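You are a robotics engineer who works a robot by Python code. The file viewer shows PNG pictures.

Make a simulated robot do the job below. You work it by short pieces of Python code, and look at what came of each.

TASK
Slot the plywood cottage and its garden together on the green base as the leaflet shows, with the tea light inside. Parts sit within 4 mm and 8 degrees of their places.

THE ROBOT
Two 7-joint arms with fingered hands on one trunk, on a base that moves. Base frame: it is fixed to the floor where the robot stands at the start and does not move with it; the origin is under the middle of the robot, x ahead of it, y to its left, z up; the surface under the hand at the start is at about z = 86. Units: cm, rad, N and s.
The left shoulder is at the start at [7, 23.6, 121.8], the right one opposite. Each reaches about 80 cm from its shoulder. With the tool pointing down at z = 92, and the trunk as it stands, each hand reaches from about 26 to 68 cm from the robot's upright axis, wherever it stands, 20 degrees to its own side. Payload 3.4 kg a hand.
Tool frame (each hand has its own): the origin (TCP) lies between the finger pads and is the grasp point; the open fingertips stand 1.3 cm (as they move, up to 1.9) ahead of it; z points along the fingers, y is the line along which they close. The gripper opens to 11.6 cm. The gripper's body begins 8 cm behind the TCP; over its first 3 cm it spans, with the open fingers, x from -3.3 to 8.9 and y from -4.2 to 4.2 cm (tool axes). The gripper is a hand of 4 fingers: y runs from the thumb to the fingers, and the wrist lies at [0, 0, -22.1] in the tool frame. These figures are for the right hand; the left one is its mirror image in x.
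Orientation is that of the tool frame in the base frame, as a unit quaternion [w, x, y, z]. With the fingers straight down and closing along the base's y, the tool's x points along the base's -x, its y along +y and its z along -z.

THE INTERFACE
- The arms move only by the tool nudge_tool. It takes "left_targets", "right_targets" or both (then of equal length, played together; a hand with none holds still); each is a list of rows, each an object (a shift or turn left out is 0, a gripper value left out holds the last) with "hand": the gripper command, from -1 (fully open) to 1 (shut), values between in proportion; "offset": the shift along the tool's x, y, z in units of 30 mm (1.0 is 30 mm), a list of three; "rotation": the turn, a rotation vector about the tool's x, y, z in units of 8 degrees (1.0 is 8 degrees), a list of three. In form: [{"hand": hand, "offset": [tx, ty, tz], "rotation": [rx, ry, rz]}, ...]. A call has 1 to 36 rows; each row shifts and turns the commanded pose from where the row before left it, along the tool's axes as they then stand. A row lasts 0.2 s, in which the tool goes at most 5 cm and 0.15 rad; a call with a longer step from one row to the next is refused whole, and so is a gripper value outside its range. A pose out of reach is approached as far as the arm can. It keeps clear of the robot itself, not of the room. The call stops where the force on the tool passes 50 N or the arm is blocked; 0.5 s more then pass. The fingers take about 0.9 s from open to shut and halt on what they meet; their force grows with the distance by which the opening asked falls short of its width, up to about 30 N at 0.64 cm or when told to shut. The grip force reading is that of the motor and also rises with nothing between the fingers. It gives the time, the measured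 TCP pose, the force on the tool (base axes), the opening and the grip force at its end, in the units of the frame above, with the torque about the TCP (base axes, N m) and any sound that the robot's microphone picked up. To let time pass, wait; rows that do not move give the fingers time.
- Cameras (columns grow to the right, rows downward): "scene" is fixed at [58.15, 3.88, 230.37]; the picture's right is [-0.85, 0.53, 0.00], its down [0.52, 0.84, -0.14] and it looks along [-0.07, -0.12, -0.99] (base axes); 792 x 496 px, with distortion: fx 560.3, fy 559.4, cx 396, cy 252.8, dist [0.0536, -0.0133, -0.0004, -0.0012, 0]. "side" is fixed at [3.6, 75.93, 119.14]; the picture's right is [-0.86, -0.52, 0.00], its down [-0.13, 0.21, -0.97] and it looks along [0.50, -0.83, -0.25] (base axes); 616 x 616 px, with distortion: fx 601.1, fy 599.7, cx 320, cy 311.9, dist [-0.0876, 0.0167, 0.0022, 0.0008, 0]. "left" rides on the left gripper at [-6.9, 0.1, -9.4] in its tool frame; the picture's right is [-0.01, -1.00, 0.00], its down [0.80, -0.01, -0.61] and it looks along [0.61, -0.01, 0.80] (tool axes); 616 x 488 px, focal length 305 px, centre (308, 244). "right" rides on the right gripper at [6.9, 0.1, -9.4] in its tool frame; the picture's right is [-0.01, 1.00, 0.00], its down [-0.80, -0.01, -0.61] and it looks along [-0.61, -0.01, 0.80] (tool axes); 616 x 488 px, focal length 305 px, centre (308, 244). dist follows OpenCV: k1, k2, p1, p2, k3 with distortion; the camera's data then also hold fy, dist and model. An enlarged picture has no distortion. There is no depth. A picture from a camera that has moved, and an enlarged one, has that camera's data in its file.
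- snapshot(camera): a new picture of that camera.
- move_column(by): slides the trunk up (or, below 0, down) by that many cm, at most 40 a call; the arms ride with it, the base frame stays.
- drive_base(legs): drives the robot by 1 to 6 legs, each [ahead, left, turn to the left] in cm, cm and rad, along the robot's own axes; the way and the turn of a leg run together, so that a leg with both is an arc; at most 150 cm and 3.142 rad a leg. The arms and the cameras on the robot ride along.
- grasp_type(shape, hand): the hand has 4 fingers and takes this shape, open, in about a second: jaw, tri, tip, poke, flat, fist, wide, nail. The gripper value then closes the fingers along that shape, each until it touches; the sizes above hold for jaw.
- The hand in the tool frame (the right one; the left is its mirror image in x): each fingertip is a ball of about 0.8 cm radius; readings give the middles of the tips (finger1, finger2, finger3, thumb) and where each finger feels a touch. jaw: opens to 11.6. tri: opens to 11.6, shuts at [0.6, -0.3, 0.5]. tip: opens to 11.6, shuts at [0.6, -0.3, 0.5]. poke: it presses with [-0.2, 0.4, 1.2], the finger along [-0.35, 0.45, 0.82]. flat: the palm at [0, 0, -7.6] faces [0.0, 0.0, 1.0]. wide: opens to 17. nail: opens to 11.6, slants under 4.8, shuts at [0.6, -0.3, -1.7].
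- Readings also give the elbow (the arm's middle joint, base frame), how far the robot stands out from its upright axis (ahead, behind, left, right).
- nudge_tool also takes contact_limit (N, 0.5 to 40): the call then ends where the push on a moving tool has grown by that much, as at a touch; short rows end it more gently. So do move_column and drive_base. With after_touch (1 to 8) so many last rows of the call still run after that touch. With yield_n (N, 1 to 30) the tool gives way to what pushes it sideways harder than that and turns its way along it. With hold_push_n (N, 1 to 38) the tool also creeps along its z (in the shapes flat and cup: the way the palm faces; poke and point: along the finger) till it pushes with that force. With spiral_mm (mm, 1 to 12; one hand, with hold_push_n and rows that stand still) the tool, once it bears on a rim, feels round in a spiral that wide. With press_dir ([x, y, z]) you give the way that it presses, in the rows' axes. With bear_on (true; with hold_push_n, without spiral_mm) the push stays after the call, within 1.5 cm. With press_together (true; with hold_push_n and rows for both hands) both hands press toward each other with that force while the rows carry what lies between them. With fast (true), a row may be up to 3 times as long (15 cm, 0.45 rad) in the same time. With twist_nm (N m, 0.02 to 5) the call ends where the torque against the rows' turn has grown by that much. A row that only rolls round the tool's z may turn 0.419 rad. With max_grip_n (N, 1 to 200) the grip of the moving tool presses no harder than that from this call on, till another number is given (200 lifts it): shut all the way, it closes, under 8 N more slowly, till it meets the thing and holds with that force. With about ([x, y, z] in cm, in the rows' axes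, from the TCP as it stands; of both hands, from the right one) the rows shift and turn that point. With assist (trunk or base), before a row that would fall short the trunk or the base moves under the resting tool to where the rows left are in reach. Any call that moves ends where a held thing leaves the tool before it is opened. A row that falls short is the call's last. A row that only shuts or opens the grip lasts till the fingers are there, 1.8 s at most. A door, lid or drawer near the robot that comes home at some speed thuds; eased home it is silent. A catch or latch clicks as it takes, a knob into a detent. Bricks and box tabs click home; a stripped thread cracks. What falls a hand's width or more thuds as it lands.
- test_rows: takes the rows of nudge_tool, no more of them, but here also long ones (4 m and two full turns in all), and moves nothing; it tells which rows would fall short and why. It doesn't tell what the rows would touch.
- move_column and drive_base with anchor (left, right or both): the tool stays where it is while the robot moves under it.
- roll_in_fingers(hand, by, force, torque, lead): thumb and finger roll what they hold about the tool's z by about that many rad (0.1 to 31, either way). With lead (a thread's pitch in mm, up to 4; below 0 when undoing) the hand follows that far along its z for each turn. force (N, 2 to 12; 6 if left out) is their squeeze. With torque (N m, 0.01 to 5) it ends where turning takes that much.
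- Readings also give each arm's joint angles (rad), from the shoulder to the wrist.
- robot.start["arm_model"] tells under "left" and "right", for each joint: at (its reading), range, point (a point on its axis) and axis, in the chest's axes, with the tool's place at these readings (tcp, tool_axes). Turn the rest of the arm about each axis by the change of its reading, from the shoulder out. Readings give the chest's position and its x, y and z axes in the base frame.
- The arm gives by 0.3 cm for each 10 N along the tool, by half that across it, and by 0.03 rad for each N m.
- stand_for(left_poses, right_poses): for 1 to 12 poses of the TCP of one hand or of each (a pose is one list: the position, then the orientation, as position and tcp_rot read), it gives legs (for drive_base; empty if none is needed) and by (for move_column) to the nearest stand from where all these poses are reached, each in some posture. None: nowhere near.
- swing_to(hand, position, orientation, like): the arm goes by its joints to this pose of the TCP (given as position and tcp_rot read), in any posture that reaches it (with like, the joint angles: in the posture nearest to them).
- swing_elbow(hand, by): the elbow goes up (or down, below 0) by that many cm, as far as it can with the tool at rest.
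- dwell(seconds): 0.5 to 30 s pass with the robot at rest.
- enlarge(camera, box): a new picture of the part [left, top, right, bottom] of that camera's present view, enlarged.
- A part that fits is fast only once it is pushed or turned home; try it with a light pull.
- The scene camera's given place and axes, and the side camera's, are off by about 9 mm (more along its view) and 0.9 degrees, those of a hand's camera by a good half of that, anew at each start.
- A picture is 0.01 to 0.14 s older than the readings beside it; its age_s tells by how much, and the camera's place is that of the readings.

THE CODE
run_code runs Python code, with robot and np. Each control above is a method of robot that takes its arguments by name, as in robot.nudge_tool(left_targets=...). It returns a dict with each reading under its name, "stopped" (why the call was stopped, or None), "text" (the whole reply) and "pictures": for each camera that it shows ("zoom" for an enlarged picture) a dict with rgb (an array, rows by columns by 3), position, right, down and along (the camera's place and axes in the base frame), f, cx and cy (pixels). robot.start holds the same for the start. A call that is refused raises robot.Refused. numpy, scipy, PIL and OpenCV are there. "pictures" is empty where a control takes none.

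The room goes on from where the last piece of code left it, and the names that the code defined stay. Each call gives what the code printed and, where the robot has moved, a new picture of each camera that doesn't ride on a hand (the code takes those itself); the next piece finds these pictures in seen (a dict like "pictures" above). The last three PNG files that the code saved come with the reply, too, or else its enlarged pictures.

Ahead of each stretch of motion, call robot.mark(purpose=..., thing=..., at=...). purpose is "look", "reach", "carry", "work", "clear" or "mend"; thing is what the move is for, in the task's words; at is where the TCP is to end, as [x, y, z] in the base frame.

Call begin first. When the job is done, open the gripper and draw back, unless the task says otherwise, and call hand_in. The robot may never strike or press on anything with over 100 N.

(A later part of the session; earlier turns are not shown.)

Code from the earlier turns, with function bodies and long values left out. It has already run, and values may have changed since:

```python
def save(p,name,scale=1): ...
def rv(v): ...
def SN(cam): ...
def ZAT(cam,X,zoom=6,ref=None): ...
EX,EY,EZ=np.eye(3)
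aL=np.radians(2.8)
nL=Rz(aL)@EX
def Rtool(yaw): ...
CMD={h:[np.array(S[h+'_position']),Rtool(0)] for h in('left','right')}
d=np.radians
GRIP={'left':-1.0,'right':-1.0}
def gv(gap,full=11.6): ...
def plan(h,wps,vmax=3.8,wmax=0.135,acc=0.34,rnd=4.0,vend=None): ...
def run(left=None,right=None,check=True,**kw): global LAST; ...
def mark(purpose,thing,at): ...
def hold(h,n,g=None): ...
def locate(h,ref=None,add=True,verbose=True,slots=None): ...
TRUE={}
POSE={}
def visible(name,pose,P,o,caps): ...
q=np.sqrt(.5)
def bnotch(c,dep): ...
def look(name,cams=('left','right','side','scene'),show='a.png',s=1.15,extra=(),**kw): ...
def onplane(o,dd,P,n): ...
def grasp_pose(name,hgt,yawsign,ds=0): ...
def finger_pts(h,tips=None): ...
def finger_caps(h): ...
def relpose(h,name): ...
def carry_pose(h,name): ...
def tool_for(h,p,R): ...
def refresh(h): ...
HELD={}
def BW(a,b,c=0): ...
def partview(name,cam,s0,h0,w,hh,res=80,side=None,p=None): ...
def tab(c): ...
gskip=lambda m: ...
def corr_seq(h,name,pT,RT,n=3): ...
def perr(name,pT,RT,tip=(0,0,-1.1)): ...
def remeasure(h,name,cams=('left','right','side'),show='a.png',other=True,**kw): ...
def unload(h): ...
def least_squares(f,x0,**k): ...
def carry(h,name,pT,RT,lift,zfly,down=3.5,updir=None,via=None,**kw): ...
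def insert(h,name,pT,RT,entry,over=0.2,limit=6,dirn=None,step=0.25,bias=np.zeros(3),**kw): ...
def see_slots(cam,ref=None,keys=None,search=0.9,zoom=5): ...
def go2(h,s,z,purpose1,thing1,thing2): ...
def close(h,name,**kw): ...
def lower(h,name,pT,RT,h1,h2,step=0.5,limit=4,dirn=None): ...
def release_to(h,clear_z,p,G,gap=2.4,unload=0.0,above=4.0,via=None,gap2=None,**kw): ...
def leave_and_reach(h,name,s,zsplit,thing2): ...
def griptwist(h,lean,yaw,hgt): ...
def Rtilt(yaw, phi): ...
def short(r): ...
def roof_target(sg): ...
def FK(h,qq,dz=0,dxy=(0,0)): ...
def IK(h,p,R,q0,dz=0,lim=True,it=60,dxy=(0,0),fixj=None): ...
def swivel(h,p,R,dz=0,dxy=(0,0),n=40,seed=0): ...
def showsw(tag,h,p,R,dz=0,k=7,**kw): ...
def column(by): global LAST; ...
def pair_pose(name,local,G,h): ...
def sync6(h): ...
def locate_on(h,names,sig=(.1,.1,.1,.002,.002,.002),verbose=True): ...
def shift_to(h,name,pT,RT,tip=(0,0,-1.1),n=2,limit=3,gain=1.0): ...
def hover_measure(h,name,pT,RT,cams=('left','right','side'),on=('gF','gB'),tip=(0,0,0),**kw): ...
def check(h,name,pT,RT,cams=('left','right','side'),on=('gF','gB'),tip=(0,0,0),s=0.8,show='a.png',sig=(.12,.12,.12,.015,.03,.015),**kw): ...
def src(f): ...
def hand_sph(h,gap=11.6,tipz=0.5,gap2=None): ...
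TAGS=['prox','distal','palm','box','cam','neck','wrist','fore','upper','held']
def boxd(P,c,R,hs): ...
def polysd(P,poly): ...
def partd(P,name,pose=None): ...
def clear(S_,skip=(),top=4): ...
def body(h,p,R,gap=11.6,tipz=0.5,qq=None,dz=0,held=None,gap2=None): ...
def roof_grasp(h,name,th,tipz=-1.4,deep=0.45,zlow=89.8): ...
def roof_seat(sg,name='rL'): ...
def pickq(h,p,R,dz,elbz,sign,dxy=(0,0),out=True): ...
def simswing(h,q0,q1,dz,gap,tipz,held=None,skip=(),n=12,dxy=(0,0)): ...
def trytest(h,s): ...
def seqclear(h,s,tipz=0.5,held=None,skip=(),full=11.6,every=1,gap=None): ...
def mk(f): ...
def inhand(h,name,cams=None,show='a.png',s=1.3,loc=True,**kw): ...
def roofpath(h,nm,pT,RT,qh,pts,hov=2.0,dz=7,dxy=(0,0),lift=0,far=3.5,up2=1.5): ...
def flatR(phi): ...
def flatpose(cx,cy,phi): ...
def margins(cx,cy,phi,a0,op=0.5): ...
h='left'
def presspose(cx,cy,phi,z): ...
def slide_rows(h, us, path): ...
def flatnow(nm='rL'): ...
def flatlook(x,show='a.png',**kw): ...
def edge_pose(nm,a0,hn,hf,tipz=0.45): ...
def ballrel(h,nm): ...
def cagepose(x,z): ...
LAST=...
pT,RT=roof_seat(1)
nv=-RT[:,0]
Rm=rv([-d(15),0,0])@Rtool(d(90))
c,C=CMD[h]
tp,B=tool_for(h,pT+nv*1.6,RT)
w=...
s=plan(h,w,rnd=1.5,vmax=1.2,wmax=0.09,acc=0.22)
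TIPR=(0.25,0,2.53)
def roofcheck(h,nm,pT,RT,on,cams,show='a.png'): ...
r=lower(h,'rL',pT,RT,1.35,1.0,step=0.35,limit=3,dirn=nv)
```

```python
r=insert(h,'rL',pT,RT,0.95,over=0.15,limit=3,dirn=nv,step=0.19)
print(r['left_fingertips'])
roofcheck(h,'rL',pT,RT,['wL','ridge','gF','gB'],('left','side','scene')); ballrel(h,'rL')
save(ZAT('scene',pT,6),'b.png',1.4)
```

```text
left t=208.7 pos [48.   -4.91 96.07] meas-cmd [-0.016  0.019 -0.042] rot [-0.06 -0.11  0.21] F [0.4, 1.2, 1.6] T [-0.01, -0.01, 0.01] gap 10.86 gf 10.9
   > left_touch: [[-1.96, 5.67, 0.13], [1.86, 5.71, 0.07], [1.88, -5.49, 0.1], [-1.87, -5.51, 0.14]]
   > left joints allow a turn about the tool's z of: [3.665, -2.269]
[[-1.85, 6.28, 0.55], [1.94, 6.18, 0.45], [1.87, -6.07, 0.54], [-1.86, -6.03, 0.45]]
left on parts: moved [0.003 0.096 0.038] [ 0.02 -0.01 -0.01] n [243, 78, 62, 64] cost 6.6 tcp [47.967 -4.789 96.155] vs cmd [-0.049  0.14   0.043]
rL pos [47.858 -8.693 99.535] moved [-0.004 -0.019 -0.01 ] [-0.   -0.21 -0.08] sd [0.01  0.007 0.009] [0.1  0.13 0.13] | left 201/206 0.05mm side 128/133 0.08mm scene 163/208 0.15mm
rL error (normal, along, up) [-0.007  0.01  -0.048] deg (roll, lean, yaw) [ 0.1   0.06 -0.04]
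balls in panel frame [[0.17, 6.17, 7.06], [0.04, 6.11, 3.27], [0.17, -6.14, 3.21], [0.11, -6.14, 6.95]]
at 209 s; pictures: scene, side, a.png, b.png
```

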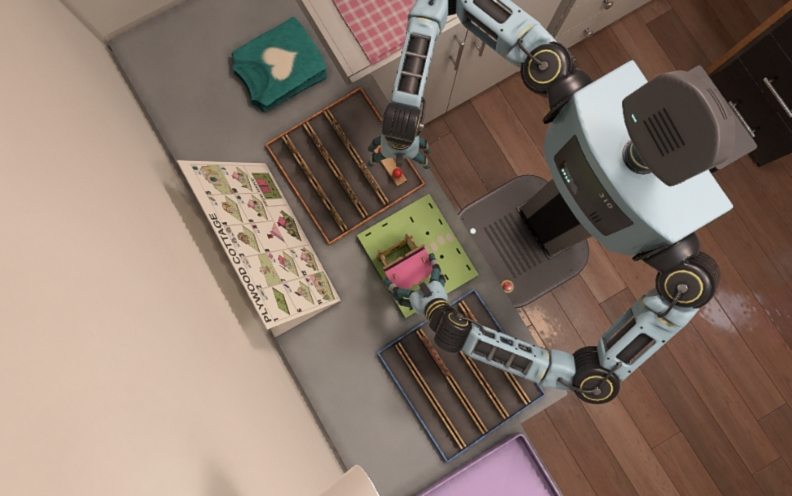

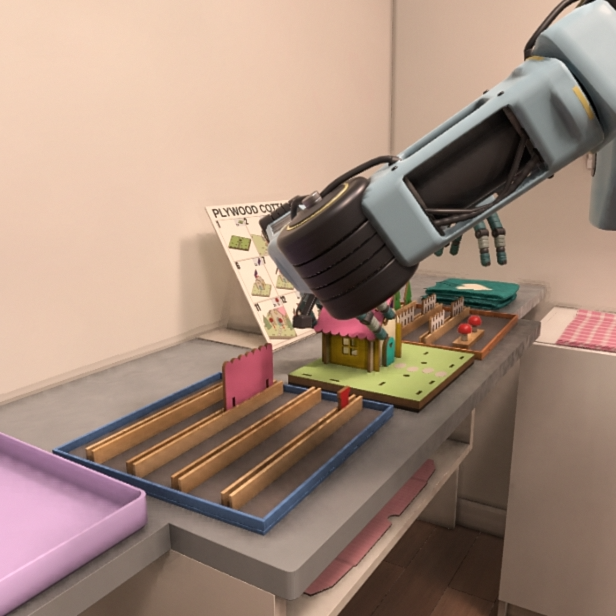

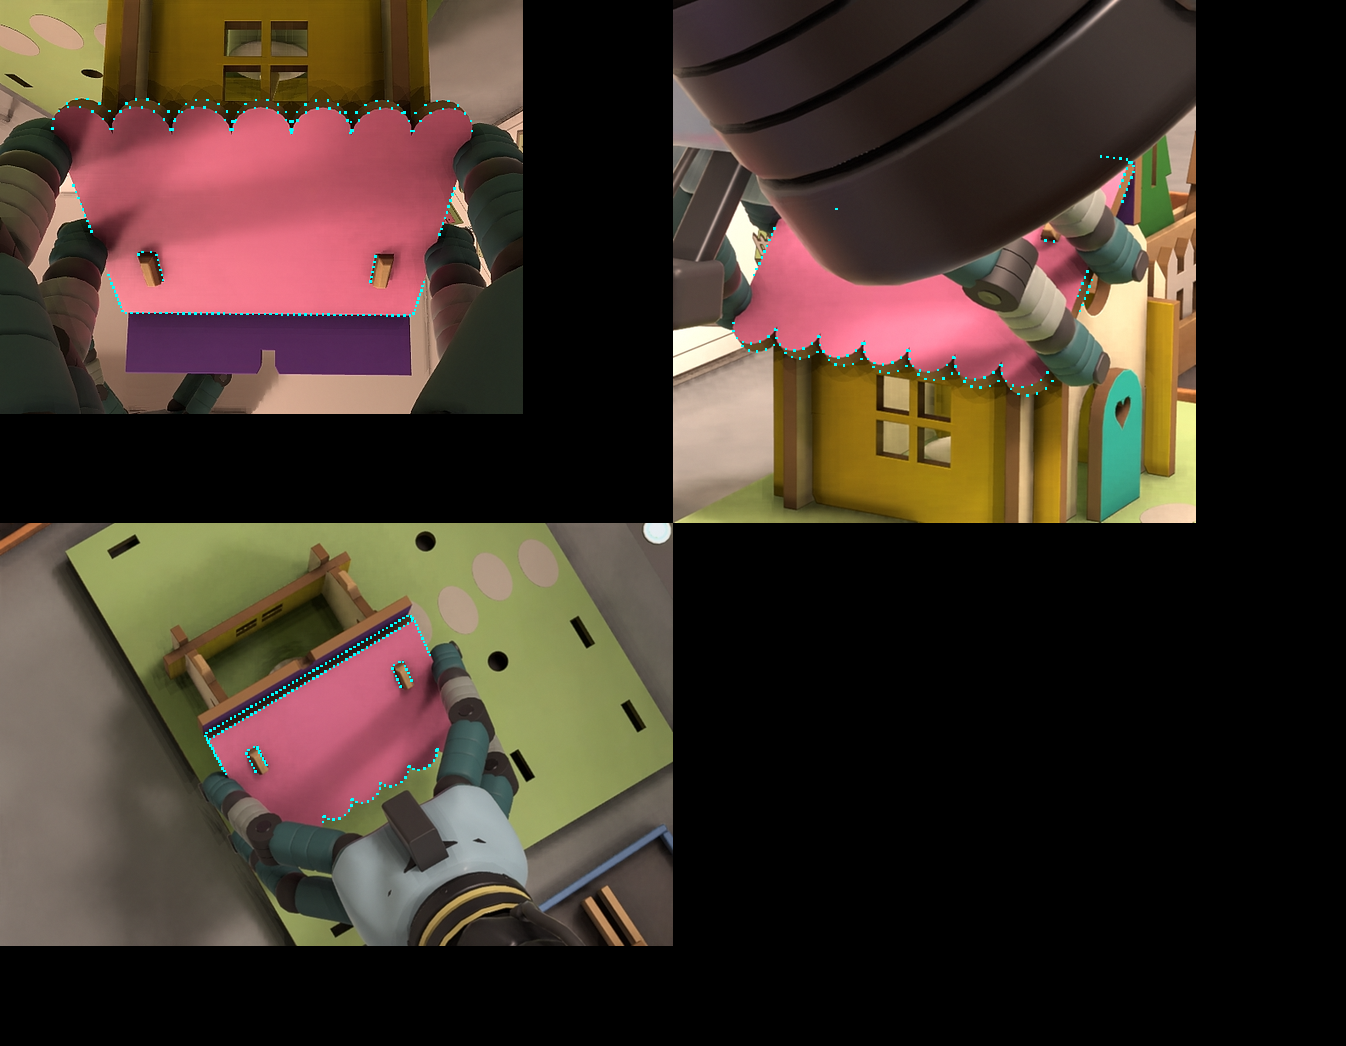

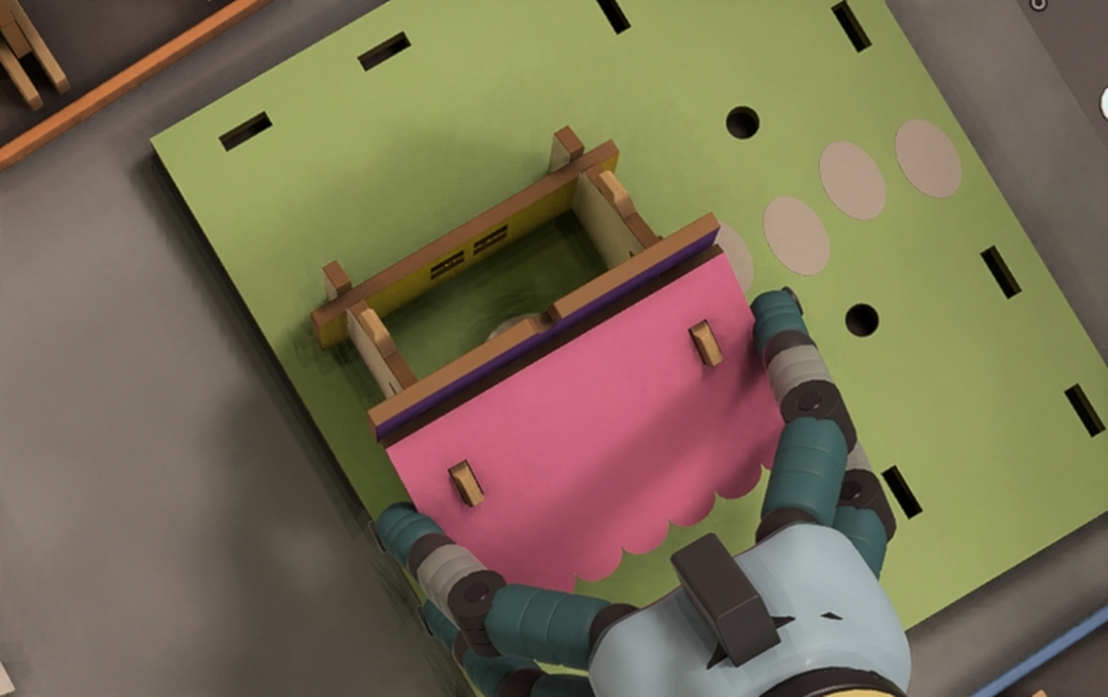

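```python
FULL={'left':17,'right':11.6}
def gg(h,gap): return gv(gap,FULL[h])
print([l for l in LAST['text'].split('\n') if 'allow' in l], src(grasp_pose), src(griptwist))
tR,RR_=POSE['rR']; Gp=Rtool(aL+np.pi/2); pp_=tR+RR_[:,2]*6.8-Gp[:,2]*0.42
relL=(Gp.T@(tR-pp_),Gp.T@RR_); print(pp_,relL)
def present(hd,dip,cen):
    z=np.array([np.cos(dip)*np.cos(hd),np.cos(dip)*np.sin(hd),-np.sin(dip)]); x=-np.array([-np.sin(hd),np.cos(hd),0]); L=np.array([x,np.cross(z,x),z]).T
    Rp=L@relL[1]; tp=np.array(cen)-Rp[:,2]*4.17; return tp-L@relL[0],L,tp,Rp
def takeover(tp,Rp,along=4.3,deep=0.12,tipz=0.5):
    n=Rp[:,0]*np.sign(-Rp[2,0]); x=-Rp[:,2]; T=np.array([x,np.cross(n,x),n]).T   # camera (+x of right tool) on the ridge side
    return tp+Rp[:,2]*along+n*(deep-tipz),T
pT2,RT2=roof_seat(-1); nv2=-RT2[:,0]
for hd,dip in((-60,20),(-45,25)):
    pl,L,tp,Rp=present(d(hd),d(dip),(45,-19,107.5)); pr,T=takeover(tp,Rp); print(hd,dip,'left',pl,'right',pr,T[:,2],'plate normal x',Rp[:,0])
    ql,e=IK('left',pl,L,np.array([1.2,0.3,-1.6,1.5,-0.5,0.6,-1.5]),7); print(' ql',ql.round(2),e,FK('left',ql,7)[2][3].round(0))
    qr,e=IK('right',pr,T,np.array(LAST['right_joint angles']),7); print(' qr',qr.round(2),e,FK('right',qr,7)[2][3].round(0))
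    SL=body('left',pl,L,3,0.45,ql,7); SR=body('right',pr,T,12.6,0.2,qr,7); D_=np.linalg.norm(SL[:,None,:3]-SR[None,:,:3],axis=2)-SL[:,None,3]-SR[None,:,3]; i,j=np.unravel_index(D_.argmin(),D_.shape)
    print(' hands',D_.min().round(2),TAGS[int(SL[i,4])],TAGS[int(SR[j,4])],clear(SL,skip=('rR',),top=2),clear(SR,skip=('rR',),top=2))
    x_=np.array([0,q,q]); n_=-nv2; Tf=np.array([x_,np.cross(n_,x_),n_]).T; pf=pT2+RT2[:,2]*4.3+n_*(0.12-0.5)
    showsw('right seat cam up','right',pf,Tf,7,k=5); print(clear(body('right',pf,Tf,12.6,0.2),skip=('rR',),top=4))
```

```text
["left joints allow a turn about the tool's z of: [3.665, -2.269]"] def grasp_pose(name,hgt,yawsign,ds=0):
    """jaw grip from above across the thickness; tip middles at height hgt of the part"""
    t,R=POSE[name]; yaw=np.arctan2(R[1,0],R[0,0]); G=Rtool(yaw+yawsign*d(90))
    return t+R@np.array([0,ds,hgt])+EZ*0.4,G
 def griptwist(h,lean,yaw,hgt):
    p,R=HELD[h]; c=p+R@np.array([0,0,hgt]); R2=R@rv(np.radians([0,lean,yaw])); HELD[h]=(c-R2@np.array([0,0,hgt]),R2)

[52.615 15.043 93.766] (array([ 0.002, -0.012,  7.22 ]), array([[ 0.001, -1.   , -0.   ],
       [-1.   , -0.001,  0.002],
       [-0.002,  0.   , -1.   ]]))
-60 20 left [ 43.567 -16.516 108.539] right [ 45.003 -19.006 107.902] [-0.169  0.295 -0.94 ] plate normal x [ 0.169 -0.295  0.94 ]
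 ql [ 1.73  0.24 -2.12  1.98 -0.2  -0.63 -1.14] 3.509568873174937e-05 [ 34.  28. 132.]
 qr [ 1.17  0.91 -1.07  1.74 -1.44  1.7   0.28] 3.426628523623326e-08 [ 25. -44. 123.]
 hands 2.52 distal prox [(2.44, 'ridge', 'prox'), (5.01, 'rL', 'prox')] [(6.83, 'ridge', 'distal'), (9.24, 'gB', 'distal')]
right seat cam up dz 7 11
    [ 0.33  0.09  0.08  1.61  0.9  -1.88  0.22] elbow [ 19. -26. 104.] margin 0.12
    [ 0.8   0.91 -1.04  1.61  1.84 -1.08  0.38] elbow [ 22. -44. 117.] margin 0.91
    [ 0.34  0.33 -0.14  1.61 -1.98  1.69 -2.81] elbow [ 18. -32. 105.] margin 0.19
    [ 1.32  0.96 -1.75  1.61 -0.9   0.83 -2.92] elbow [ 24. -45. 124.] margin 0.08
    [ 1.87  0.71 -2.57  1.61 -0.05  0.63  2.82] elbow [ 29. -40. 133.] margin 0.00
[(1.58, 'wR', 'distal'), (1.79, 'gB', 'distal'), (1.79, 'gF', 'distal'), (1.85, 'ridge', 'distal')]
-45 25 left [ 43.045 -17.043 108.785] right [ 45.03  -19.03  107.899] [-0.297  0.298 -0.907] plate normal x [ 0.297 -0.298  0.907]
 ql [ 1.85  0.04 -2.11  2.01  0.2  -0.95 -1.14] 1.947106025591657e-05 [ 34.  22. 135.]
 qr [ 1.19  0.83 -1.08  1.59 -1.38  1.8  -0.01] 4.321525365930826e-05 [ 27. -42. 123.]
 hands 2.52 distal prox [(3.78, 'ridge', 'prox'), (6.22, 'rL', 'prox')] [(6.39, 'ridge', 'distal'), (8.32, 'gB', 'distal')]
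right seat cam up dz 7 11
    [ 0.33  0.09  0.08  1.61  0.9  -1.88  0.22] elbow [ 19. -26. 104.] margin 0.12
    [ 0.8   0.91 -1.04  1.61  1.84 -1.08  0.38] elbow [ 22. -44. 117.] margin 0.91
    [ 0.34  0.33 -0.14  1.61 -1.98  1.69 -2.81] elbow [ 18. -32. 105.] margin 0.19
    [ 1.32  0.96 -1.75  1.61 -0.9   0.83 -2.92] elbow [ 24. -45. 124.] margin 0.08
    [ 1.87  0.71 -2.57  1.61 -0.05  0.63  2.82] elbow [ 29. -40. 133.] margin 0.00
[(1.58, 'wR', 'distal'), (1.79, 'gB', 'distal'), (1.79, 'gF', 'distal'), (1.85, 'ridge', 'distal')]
at 209 s; pictures: none, as the robot has not moved
```

```python
h='left'; sync6(h); c,C=CMD[h]; c=c-nv*0.0
s=[(c,C,gg(h,12.6))]; GRIP[h]=s[0][2]; s+=plan(h,[(c+nv*2.8,C,gg(h,12.6))])
mark('clear','left roof panel',s[-1][0]); r=run(left=s)
c,C=CMD[h]
w=[(c+np.array([0.5,3.5,2.2]),None,gg(h,11)),(np.array([52.3,13.5,100.2]),Gp,gg(h,3.2)),(pp_+EZ*3.2,Gp,gg(h,3.0)),(pp_,Gp,gg(h,3.0))]
s=plan(h,w,rnd=2.5); seqclear(h,s,0.45,full=17,every=2)
assert min(clear(body(h,p_,R_,(1-g)/2*17))[0][0] for p_,R_,g in s)>0.7
mark('reach','right roof panel',pp_); r=run(left=s)
locate(h,add=False,slots={}); locate('right',add=False,verbose=False)
look('rR',cams=('left','side'),sig=(.15,.15,.1,.005,.02,.01),coarse=0.3,ranges=(.15,.12,.08,.05),s=1.2); ballrel(h,'rR')
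look('rL',cams=('right','side','scene'),sig=(.1,.1,.1,.01,.01,.01),coarse=0,ranges=(.12,.08,.05),s=0.85,show='b.png'); perr('rL',pT,RT,tip=TIPR)
```

```text
left t=210.7 pos [48.17 -3.05 97.97] meas-cmd [ 0.2   -0.241 -0.165] rot [ 0.03 -0.04  0.06] F [0.0, -0.2, 0.8] T [-0.01, 0.01, -0.02] gap 12.6 gf 0.1
   > left joints allow a turn about the tool's z of: [3.665, -2.269]
0 [48.  -2.4 98.4] [-0.   -0.7  -0.72] [(2.37, 'rL', 'distal'), (2.9, 'gF', 'distal')]
2 [ 48.6   0.8 100.1] [ 0.   -0.57 -0.82] [(5.22, 'rL', 'distal'), (5.24, 'gF', 'distal')]
4 [ 50.1   6.2 100.3] [ 0.   -0.34 -0.94] [(4.12, 'rR', 'distal'), (8.01, 'leaflet', 'prox')]
6 [ 51.8  11.7 100.2] [ 0.   -0.09 -1.  ] [(4.06, 'rR', 'distal'), (6.89, 'leaflet', 'prox')]
8 [52.6 14.9 97. ] [ 0. -0. -1.] [(1.69, 'rR', 'distal'), (7.01, 'leaflet', 'prox')]
10 [52.6 15.  94.1] [ 0. -0. -1.] [(1.23, 'rR', 'distal'), (4.58, 'railL1', 'distal')]
11 [52.6 15.  93.8] [ 0. -0. -1.] [(1.23, 'rR', 'distal'), (4.23, 'railL1', 'distal')]
left t=213.6 pos [52.52 14.97 93.54] meas-cmd [-0.095 -0.073 -0.226] rot [ 0.08  0.08 -0.21] F [-0.4, -0.1, -0.2] T [-0.01, 0.03, -0.03] gap 2.84 gf 0.0
   > left joints allow a turn about the tool's z of: [3.84, -2.443]
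left located with [] cost 0.0 tcp [52.552 14.911 93.675] vs est [0. 0. 0.] vs cmd [-0.062 -0.132 -0.091] [-0.    0.13 -0.17]
rR pos [52.79  15.028 86.568] moved [ 0.132 -0.008  0.022] [-0.17 -0.42 -0.28] sd [0.011 0.021 0.021] [0.2  0.17 0.08] | left 125/128 0.10mm side 149/150 0.10mm
balls in panel frame [[-2.47, 1.85, 6.65], [-2.42, -2.03, 6.64], [2.17, -2.03, 6.58], [2.17, 1.66, 6.57]]
rL pos [47.862 -8.638 99.47 ] moved [0.006 0.005 0.085] [-0.11 -0.01  0.03] sd [0.009 0.007 0.012] [0.11 0.12 0.11] | right 98/99 0.05mm side 261/264 0.07mm scene 288/298 0.18mm
rL error (normal, along, up) [-0.001  0.011  0.037] deg (roll, lean, yaw) [-0.01  0.05 -0.01]
at 214 s; pictures: scene, side, a.png, b.png
```

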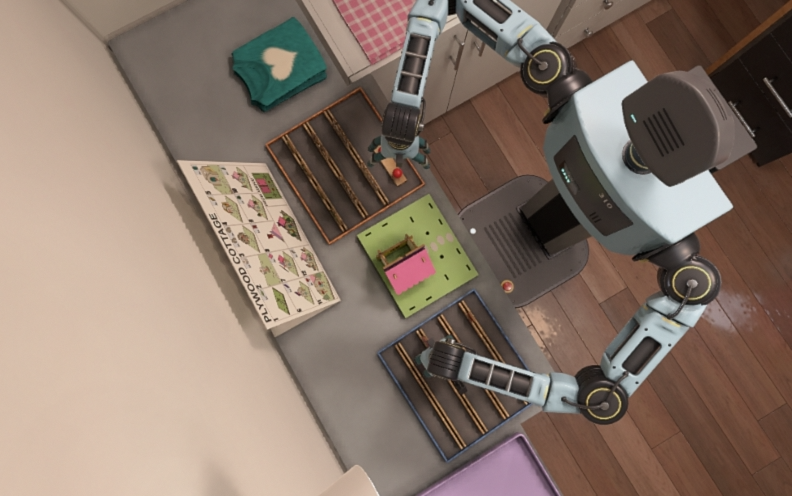

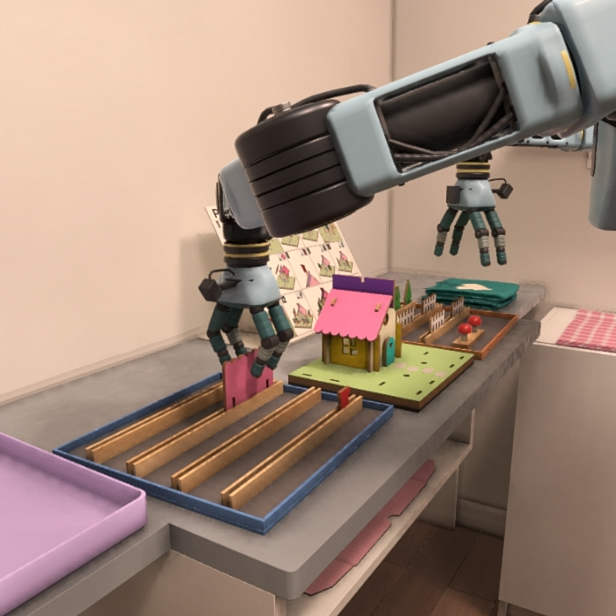

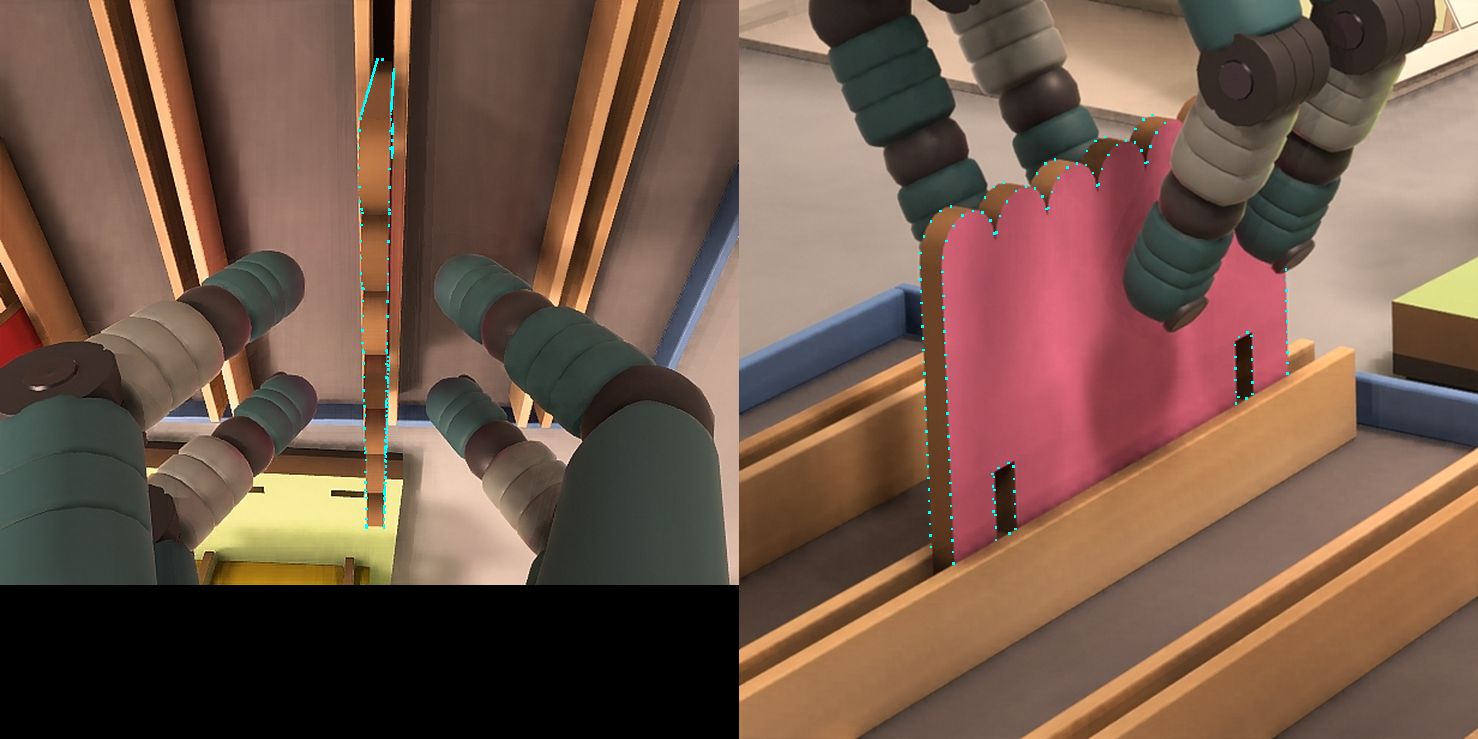

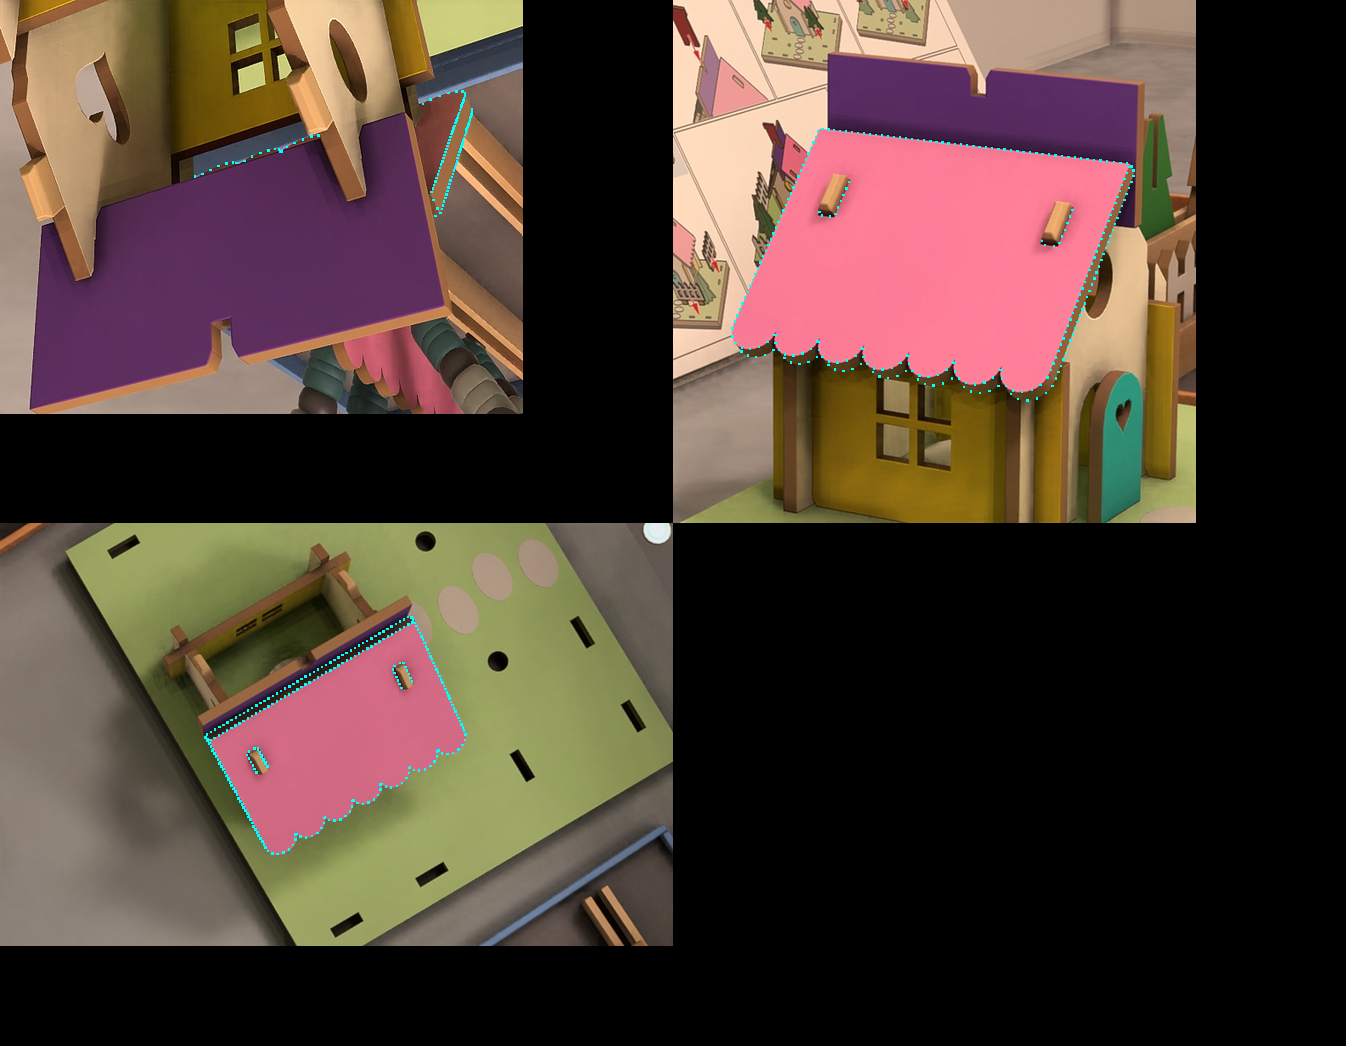

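```python
h='left'; c,C=CMD[h]; c2=c+nL*0.12
mark('reach','right roof panel',c2); r=run(left=[(c2,C,gg(h,2.0)),(c2,C,1.0)],max_grip_n=25)
if r['left_gripper_force']<18: r=run(left=hold(h,1,1.0))
print(r['left_fingertips'])
locate(h,add=False,slots={},verbose=False); look('rR',cams=('left','side'),sig=(.15,.15,.1,.01,.03,.02),coarse=0,ranges=(.15,.12,.08,.05),show=None); HELD[h]=relpose(h,'rR'); relL=HELD[h]; print(relL)
def Lrot(hd,dip):
    z=np.array([np.cos(dip)*np.cos(hd),np.cos(dip)*np.sin(hd),-np.sin(dip)]); x=-np.array([-np.sin(hd),np.cos(hd),0]); return np.array([x,np.cross(z,x),z]).T
pl,L,tp,Rp=present(d(-65),d(27),(45,-19,107)); pr,T=takeover(tp,Rp); c,C=CMD[h]
sl=plan('left',[(c+EZ*4.5,C,None),(np.array([51.5,10.5,105.5]),Lrot(d(-22),d(75)),None),(np.array([48,-1,111]),Lrot(d(-50),d(47)),None),(pl-L[:,2]*5,L,None),(pl,L,None)],rnd=4)
sr=plan('right',[(np.array([40,-25,111.5]),None,None),(pr-T[:,2]*4.5,T,gv(13,17))],rnd=4,vmax=1.6,wmax=0.08)
print(len(sl),len(sr)); seqclear('left',sl,0.45,held='rR',skip=('rR',),gap=0.4,every=2); print(trytest('left',sl)); print(trytest('right',sr))
```

```text
left t=215.4 pos [52.74 14.78 93.71] meas-cmd [ 0.005 -0.269 -0.056] rot [ 0.08  0.08 -0.21] F [-0.3, 0.1, -0.1] T [0.02, -0.01, -0.02] gap 0.01 gf 24.9
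   > left_touch: [[-1.89, 0.28, 0.52], [1.92, 0.34, 0.39], [1.87, -0.18, 0.35], [-1.83, -0.19, 0.39]]
   > left joints allow a turn about the tool's z of: [3.84, -2.443]
[[-1.89, 0.77, 0.52], [1.94, 0.77, 0.44], [1.88, -0.69, 0.37], [-1.81, -0.61, 0.32]]
rR pos [52.82  14.973 86.631] moved [-0.061 -0.017  0.061] [-0.54 -1.2   0.3 ] sd [0.011 0.02  0.024] [0.28 0.18 0.08] | left 94/114 0.13mm side 140/143 0.10mm
(array([-0.114, -0.143,  7.158]), array([[-0.002, -1.   , -0.013],
       [-0.999,  0.002,  0.032],
       [-0.032,  0.013, -0.999]]))
19 18
0 [52.7 15.  94.4] [ 0. -0. -1.] [(-0.68, 'railL1', 'held'), (0.6, 'trayL', 'held')]
2 [52.6 14.5 98.8] [ 0.02 -0.   -1.  ] [(3.04, 'railL1', 'held'), (4.68, 'rimL', 'held')]
4 [ 52.   12.3 102.6] [ 0.15 -0.05 -0.99] [(6.94, 'railL1', 'held'), (8.03, 'railL0', 'held')]
6 [ 51.1   9.3 105.8] [ 0.27 -0.13 -0.95] [(7.96, 'rL', 'held'), (8.64, 'gB', 'held')]
8 [ 49.8   5.  108.1] [ 0.37 -0.3  -0.88] [(6.59, 'rL', 'held'), (6.67, 'gB', 'held')]
10 [ 48.4   0.6 110.1] [ 0.43 -0.46 -0.78] [(3.64, 'ridge', 'held'), (5.4, 'rL', 'held')]
12 [ 45.7  -5.3 110.9] [ 0.43 -0.64 -0.64] [(4.1, 'ridge', 'held'), (6.5, 'rL', 'held')]
14 [ 42.5 -11.5 110.6] [ 0.39 -0.79 -0.48] [(6.19, 'ridge', 'distal'), (8.35, 'rL', 'prox')]
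16 [ 43.2 -15.4 109. ] [ 0.38 -0.81 -0.45] [(3.96, 'ridge', 'prox'), (6.53, 'rL', 'prox')]
18 [ 43.7 -16.7 108.3] [ 0.38 -0.81 -0.45] [(3.6, 'ridge', 'prox'), (6.2, 'gF', 'prox')]
every row is in reach
left fingertips at the last pose, as now bent (base frame): [[45.5, -16.1, 107.3], [42.0, -17.6, 107.4], [42.3, -18.2, 108.7], [45.6, -16.6, 108.6]]
every row is in reach
right fingertips at the last pose, as now bent (base frame): [[40.4, -25.0, 110.4], [39.0, -21.8, 112.0], [51.0, -16.4, 111.9], [52.4, -19.5, 110.4]]
at 215 s; pictures: scene, side, 2089_zoom.png, 2091_zoom.png
```

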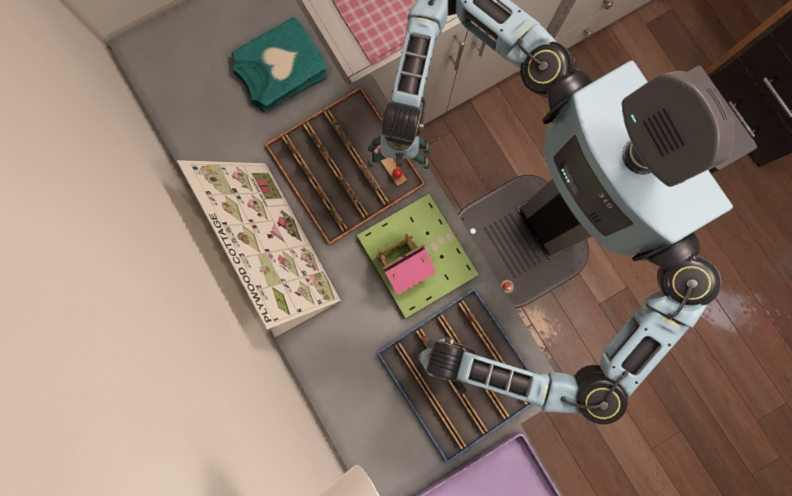

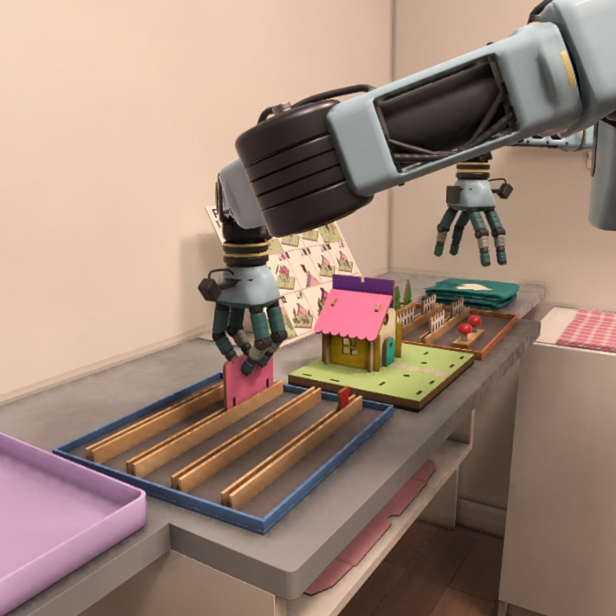

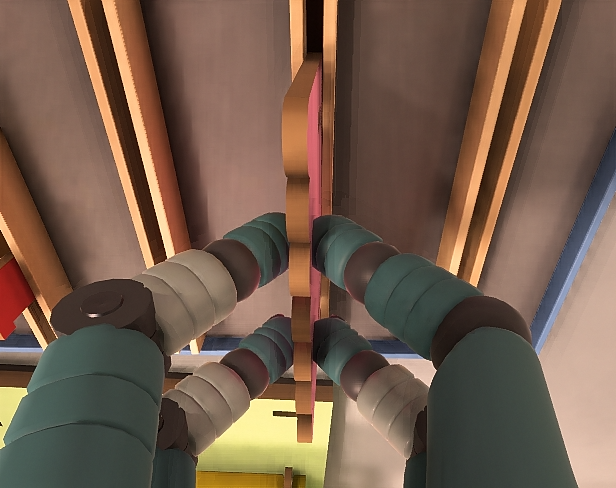

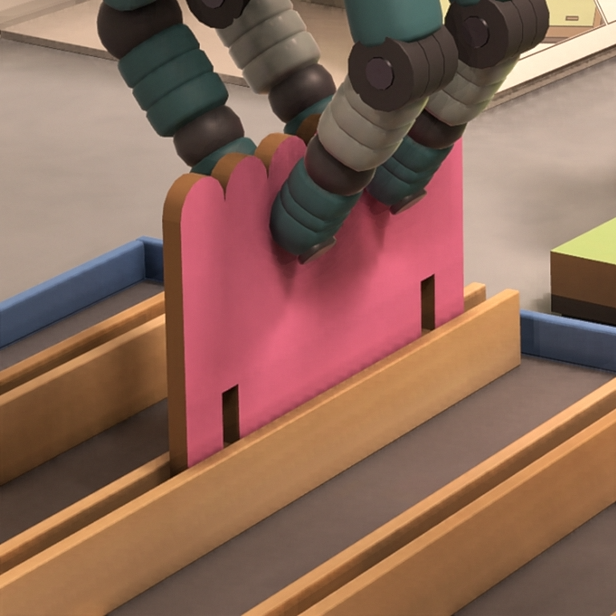

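```python
def mutual(sl,sr,heldL=None,gapL=None,fullR=17):
    n=max(len(sl),len(sr)); out=[]
    for i in range(n):
        a=sl[min(i,len(sl)-1)]; b=sr[min(i,len(sr)-1)]
        SL=body('left',a[0],a[1],gapL if gapL is not None else (1-a[2])/2*FULL['left'],0.45,held=heldL); SR=body('right',b[0],b[1],(1-b[2])/2*fullR,0.3)
        out.append(round(float((np.linalg.norm(SL[:,None,:3]-SR[None,:,:3],axis=2)-SL[:,None,3]-SR[None,:,3]).min()),1))
    return out
m_=mutual(sl,sr,'rR',0.4); print(m_); assert min(m_)>1.5
mark('reach','right roof panel',sr[-1][0]); r=robot.grasp_type(shape='wide',hand='right'); LAST=r; GRIP['right']=-1; FULL['right']=17
mark('carry','right roof panel',sl[-1][0]); r=run(left=sl,right=sr)
print(r['left_joint angles'],r['right_joint angles'],r['right_fingertips'])
locate('left',add=False,slots={},verbose=False); locate('right',add=False); carry_pose('left','rR')
look('rR',cams=('right','left','scene'),sig=(.3,.3,.3,.03,.06,.03),coarse=0.4,ranges=(.15,.15,.12,.08,.05),s=0.9); ballrel('right','rR')
save(SN('right'),'b.png',1.4)
```

```text
[36.9, 36.7, 36.0, 34.6, 33.3, 31.8, 29.9, 26.5, 22.7, 18.9, 15.2, 11.8, 9.1, 6.7, 4.6, 4.2, 4.2, 4.3, 4.3]
left t=221.4 pos [ 43.78 -16.8  108.03] meas-cmd [ 0.06  -0.147 -0.32 ] rot [-0.08  0.1  -0.29] F [0.3, 0.2, -0.5] T [0.01, 0.01, -0.02] gap 0.01 gf 24.6
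right t=221.4 pos [ 45.82 -21.01 111.61] meas-cmd [-0.019 -0.242  0.138] rot [-0.15 -0.42 -0.27] F [1.1, 0.3, -0.2] T [0.01, -0.01, -0.01] gap 13.0 gf 0.1
   > left_touch: [[-1.87, 0.26, 0.5], [1.92, 0.29, 0.37], [1.91, -0.18, 0.38], [-1.82, -0.17, 0.41]]
   > left joints allow a turn about the tool's z of: [4.363, -2.618]
   > right joints allow a turn about the tool's z of: [2.618, -3.316]
[0.974, 0.37, -1.354, 1.937, -2.545, 0.71, 0.497] [1.182, 0.948, -0.977, 1.684, -1.342, 1.745, 0.319] [[1.9, 7.33, 0.01], [-1.84, 7.21, 0.1], [-1.93, -7.31, 0.08], [1.9, -7.27, 0.11]]
right located with ['fRo', 'tR'] cost 0.1 tcp [ 45.805 -20.862 111.642] vs est [ 0.001  0.021 -0.01 ] vs cmd [-0.034 -0.094  0.17 ] [-0.14 -0.35 -0.26]
rR pos [ 46.382 -22.582 105.045] moved [-0.023 -0.135  0.076] [0.13 0.2  0.03] sd [0.007 0.008 0.008] [0.12 0.1  0.1 ] | right 257/261 0.11mm left 136/153 0.12mm scene 171/214 0.20mm
balls in panel frame [[5.15, -7.21, 2.55], [5.03, -7.09, 6.29], [5.13, 7.43, 6.4], [5.14, 7.39, 2.57]]
at 221 s; pictures: scene, side, a.png, b.png
```

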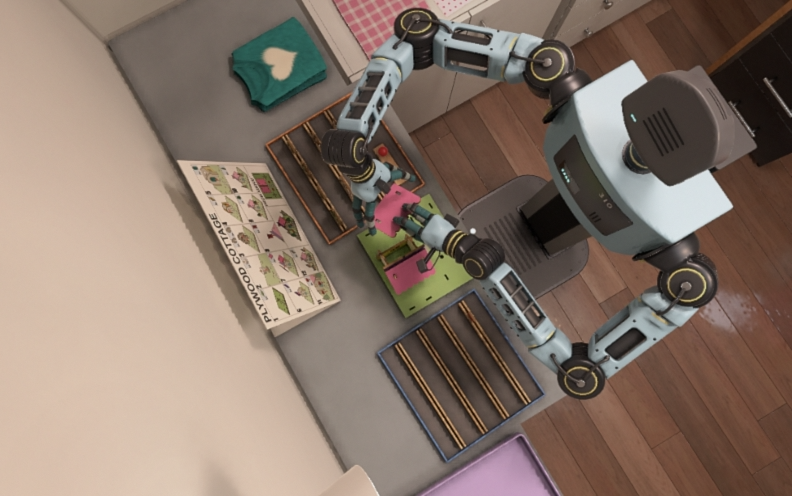

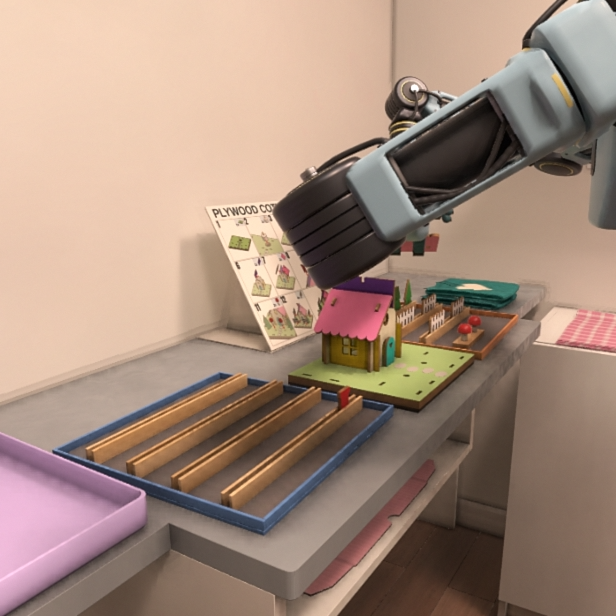

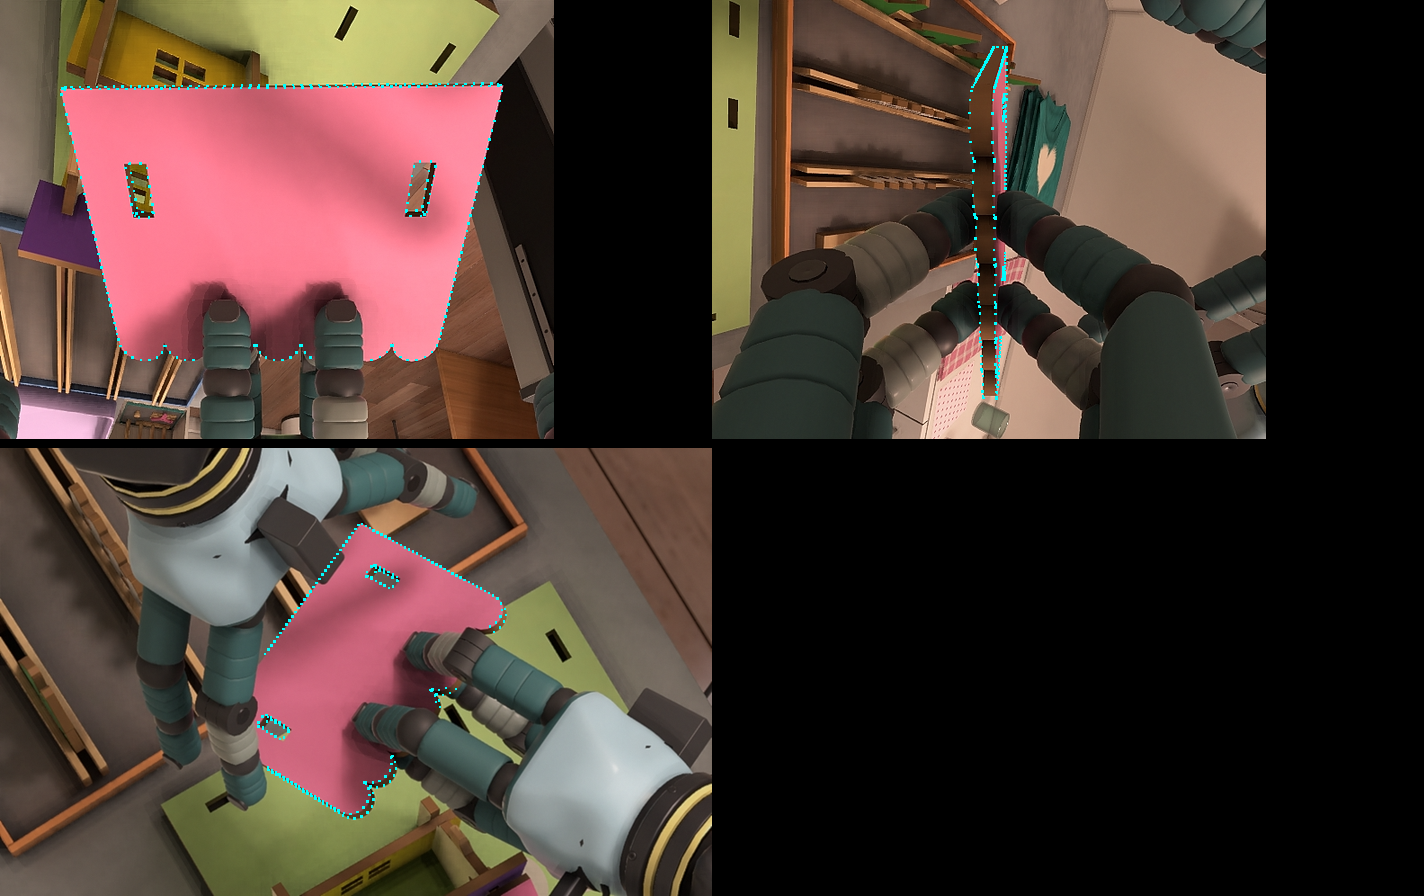

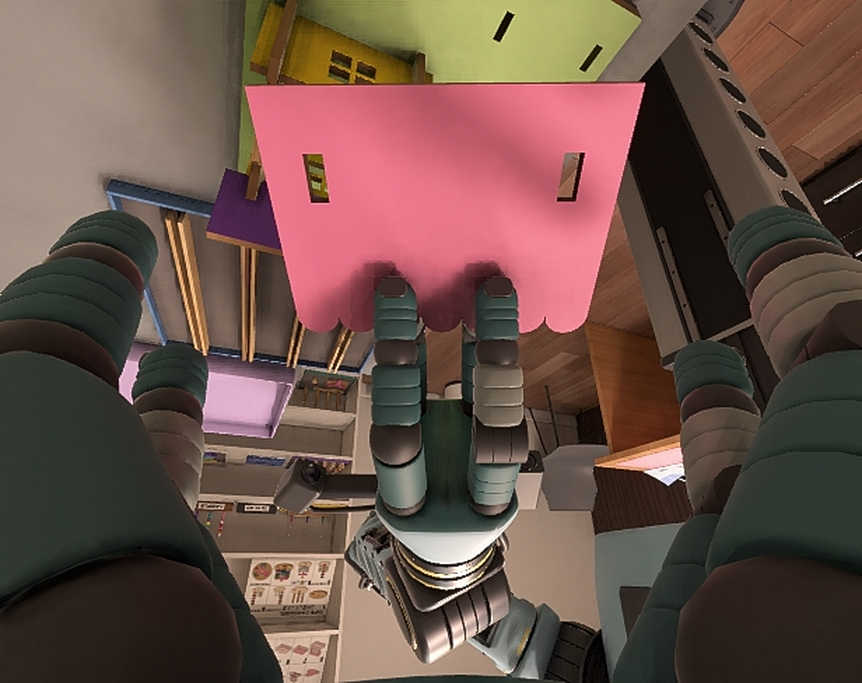

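```python
h='right'
def rel_look(show=None):
    look('rR',cams=('right',),sig=(.2,.2,.2,.02,.02,.02),coarse=0,ranges=(.15,.12,.08,.05),s=1.2,show=show)
rel_look()
def goto_true(h,p,R):
    t,T=TRUE[h]; c,C=CMD[h]; return c+(p-t),R@T.T@C
pr,T=takeover(*POSE['rR'],along=4.1,deep=0.12); p1,R1=goto_true(h,pr,T); p1=(p1+pr)/2
s=plan(h,[(p1-T[:,2]*1.5,R1,gg(h,12.6)),(p1-T[:,2]*0.1,R1,gg(h,12.1))],vmax=1.6,rnd=1)
mark('reach','right roof panel',p1); r=run(right=s)
locate(h,add=False,verbose=False); rel_look('a.png'); ballrel(h,'rR'); print(r['right_fingertips'],r['left_force'])
```

```text
rR pos [ 46.393 -22.591 105.059] moved [ 0.028  0.008 -0.005] [-0.04  0.14  0.09] sd [0.021 0.014 0.008] [0.13 0.33 0.4 ] | right 257/261 0.05mm
right t=223.2 pos [ 44.94 -19.41 107.26] meas-cmd [-0.06  -0.062  0.086] rot [-0.26 -0.33 -0.39] F [-0.2, 0.2, 0.0] T [-0.01, 0.01, 0.0] gap 11.9 gf 0.1
   > left_touch: [[-1.91, 0.31, 0.43], [1.95, 0.27, 0.42], [1.94, -0.23, 0.4], [-1.77, -0.14, 0.4]]
   > right joints allow a turn about the tool's z of: [2.618, -3.316]
rR pos [ 46.381 -22.561 104.964] moved [-0.096  0.015 -0.012] [-0.17  0.03  0.18] sd [0.015 0.017 0.008] [0.13 0.25 0.33] | right 249/256 0.05mm
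balls in panel frame [[0.39, -6.85, 2.32], [0.24, -7.02, 6.1], [0.45, 6.76, 6.04], [0.24, 6.71, 2.28]]
[[1.85, 6.76, 0.26], [-1.93, 6.93, 0.4], [-1.86, -6.85, 0.23], [1.9, -6.8, 0.45]] [-0.2, 0.3, -0.8]
at 223 s; pictures: scene, side, a.png
```

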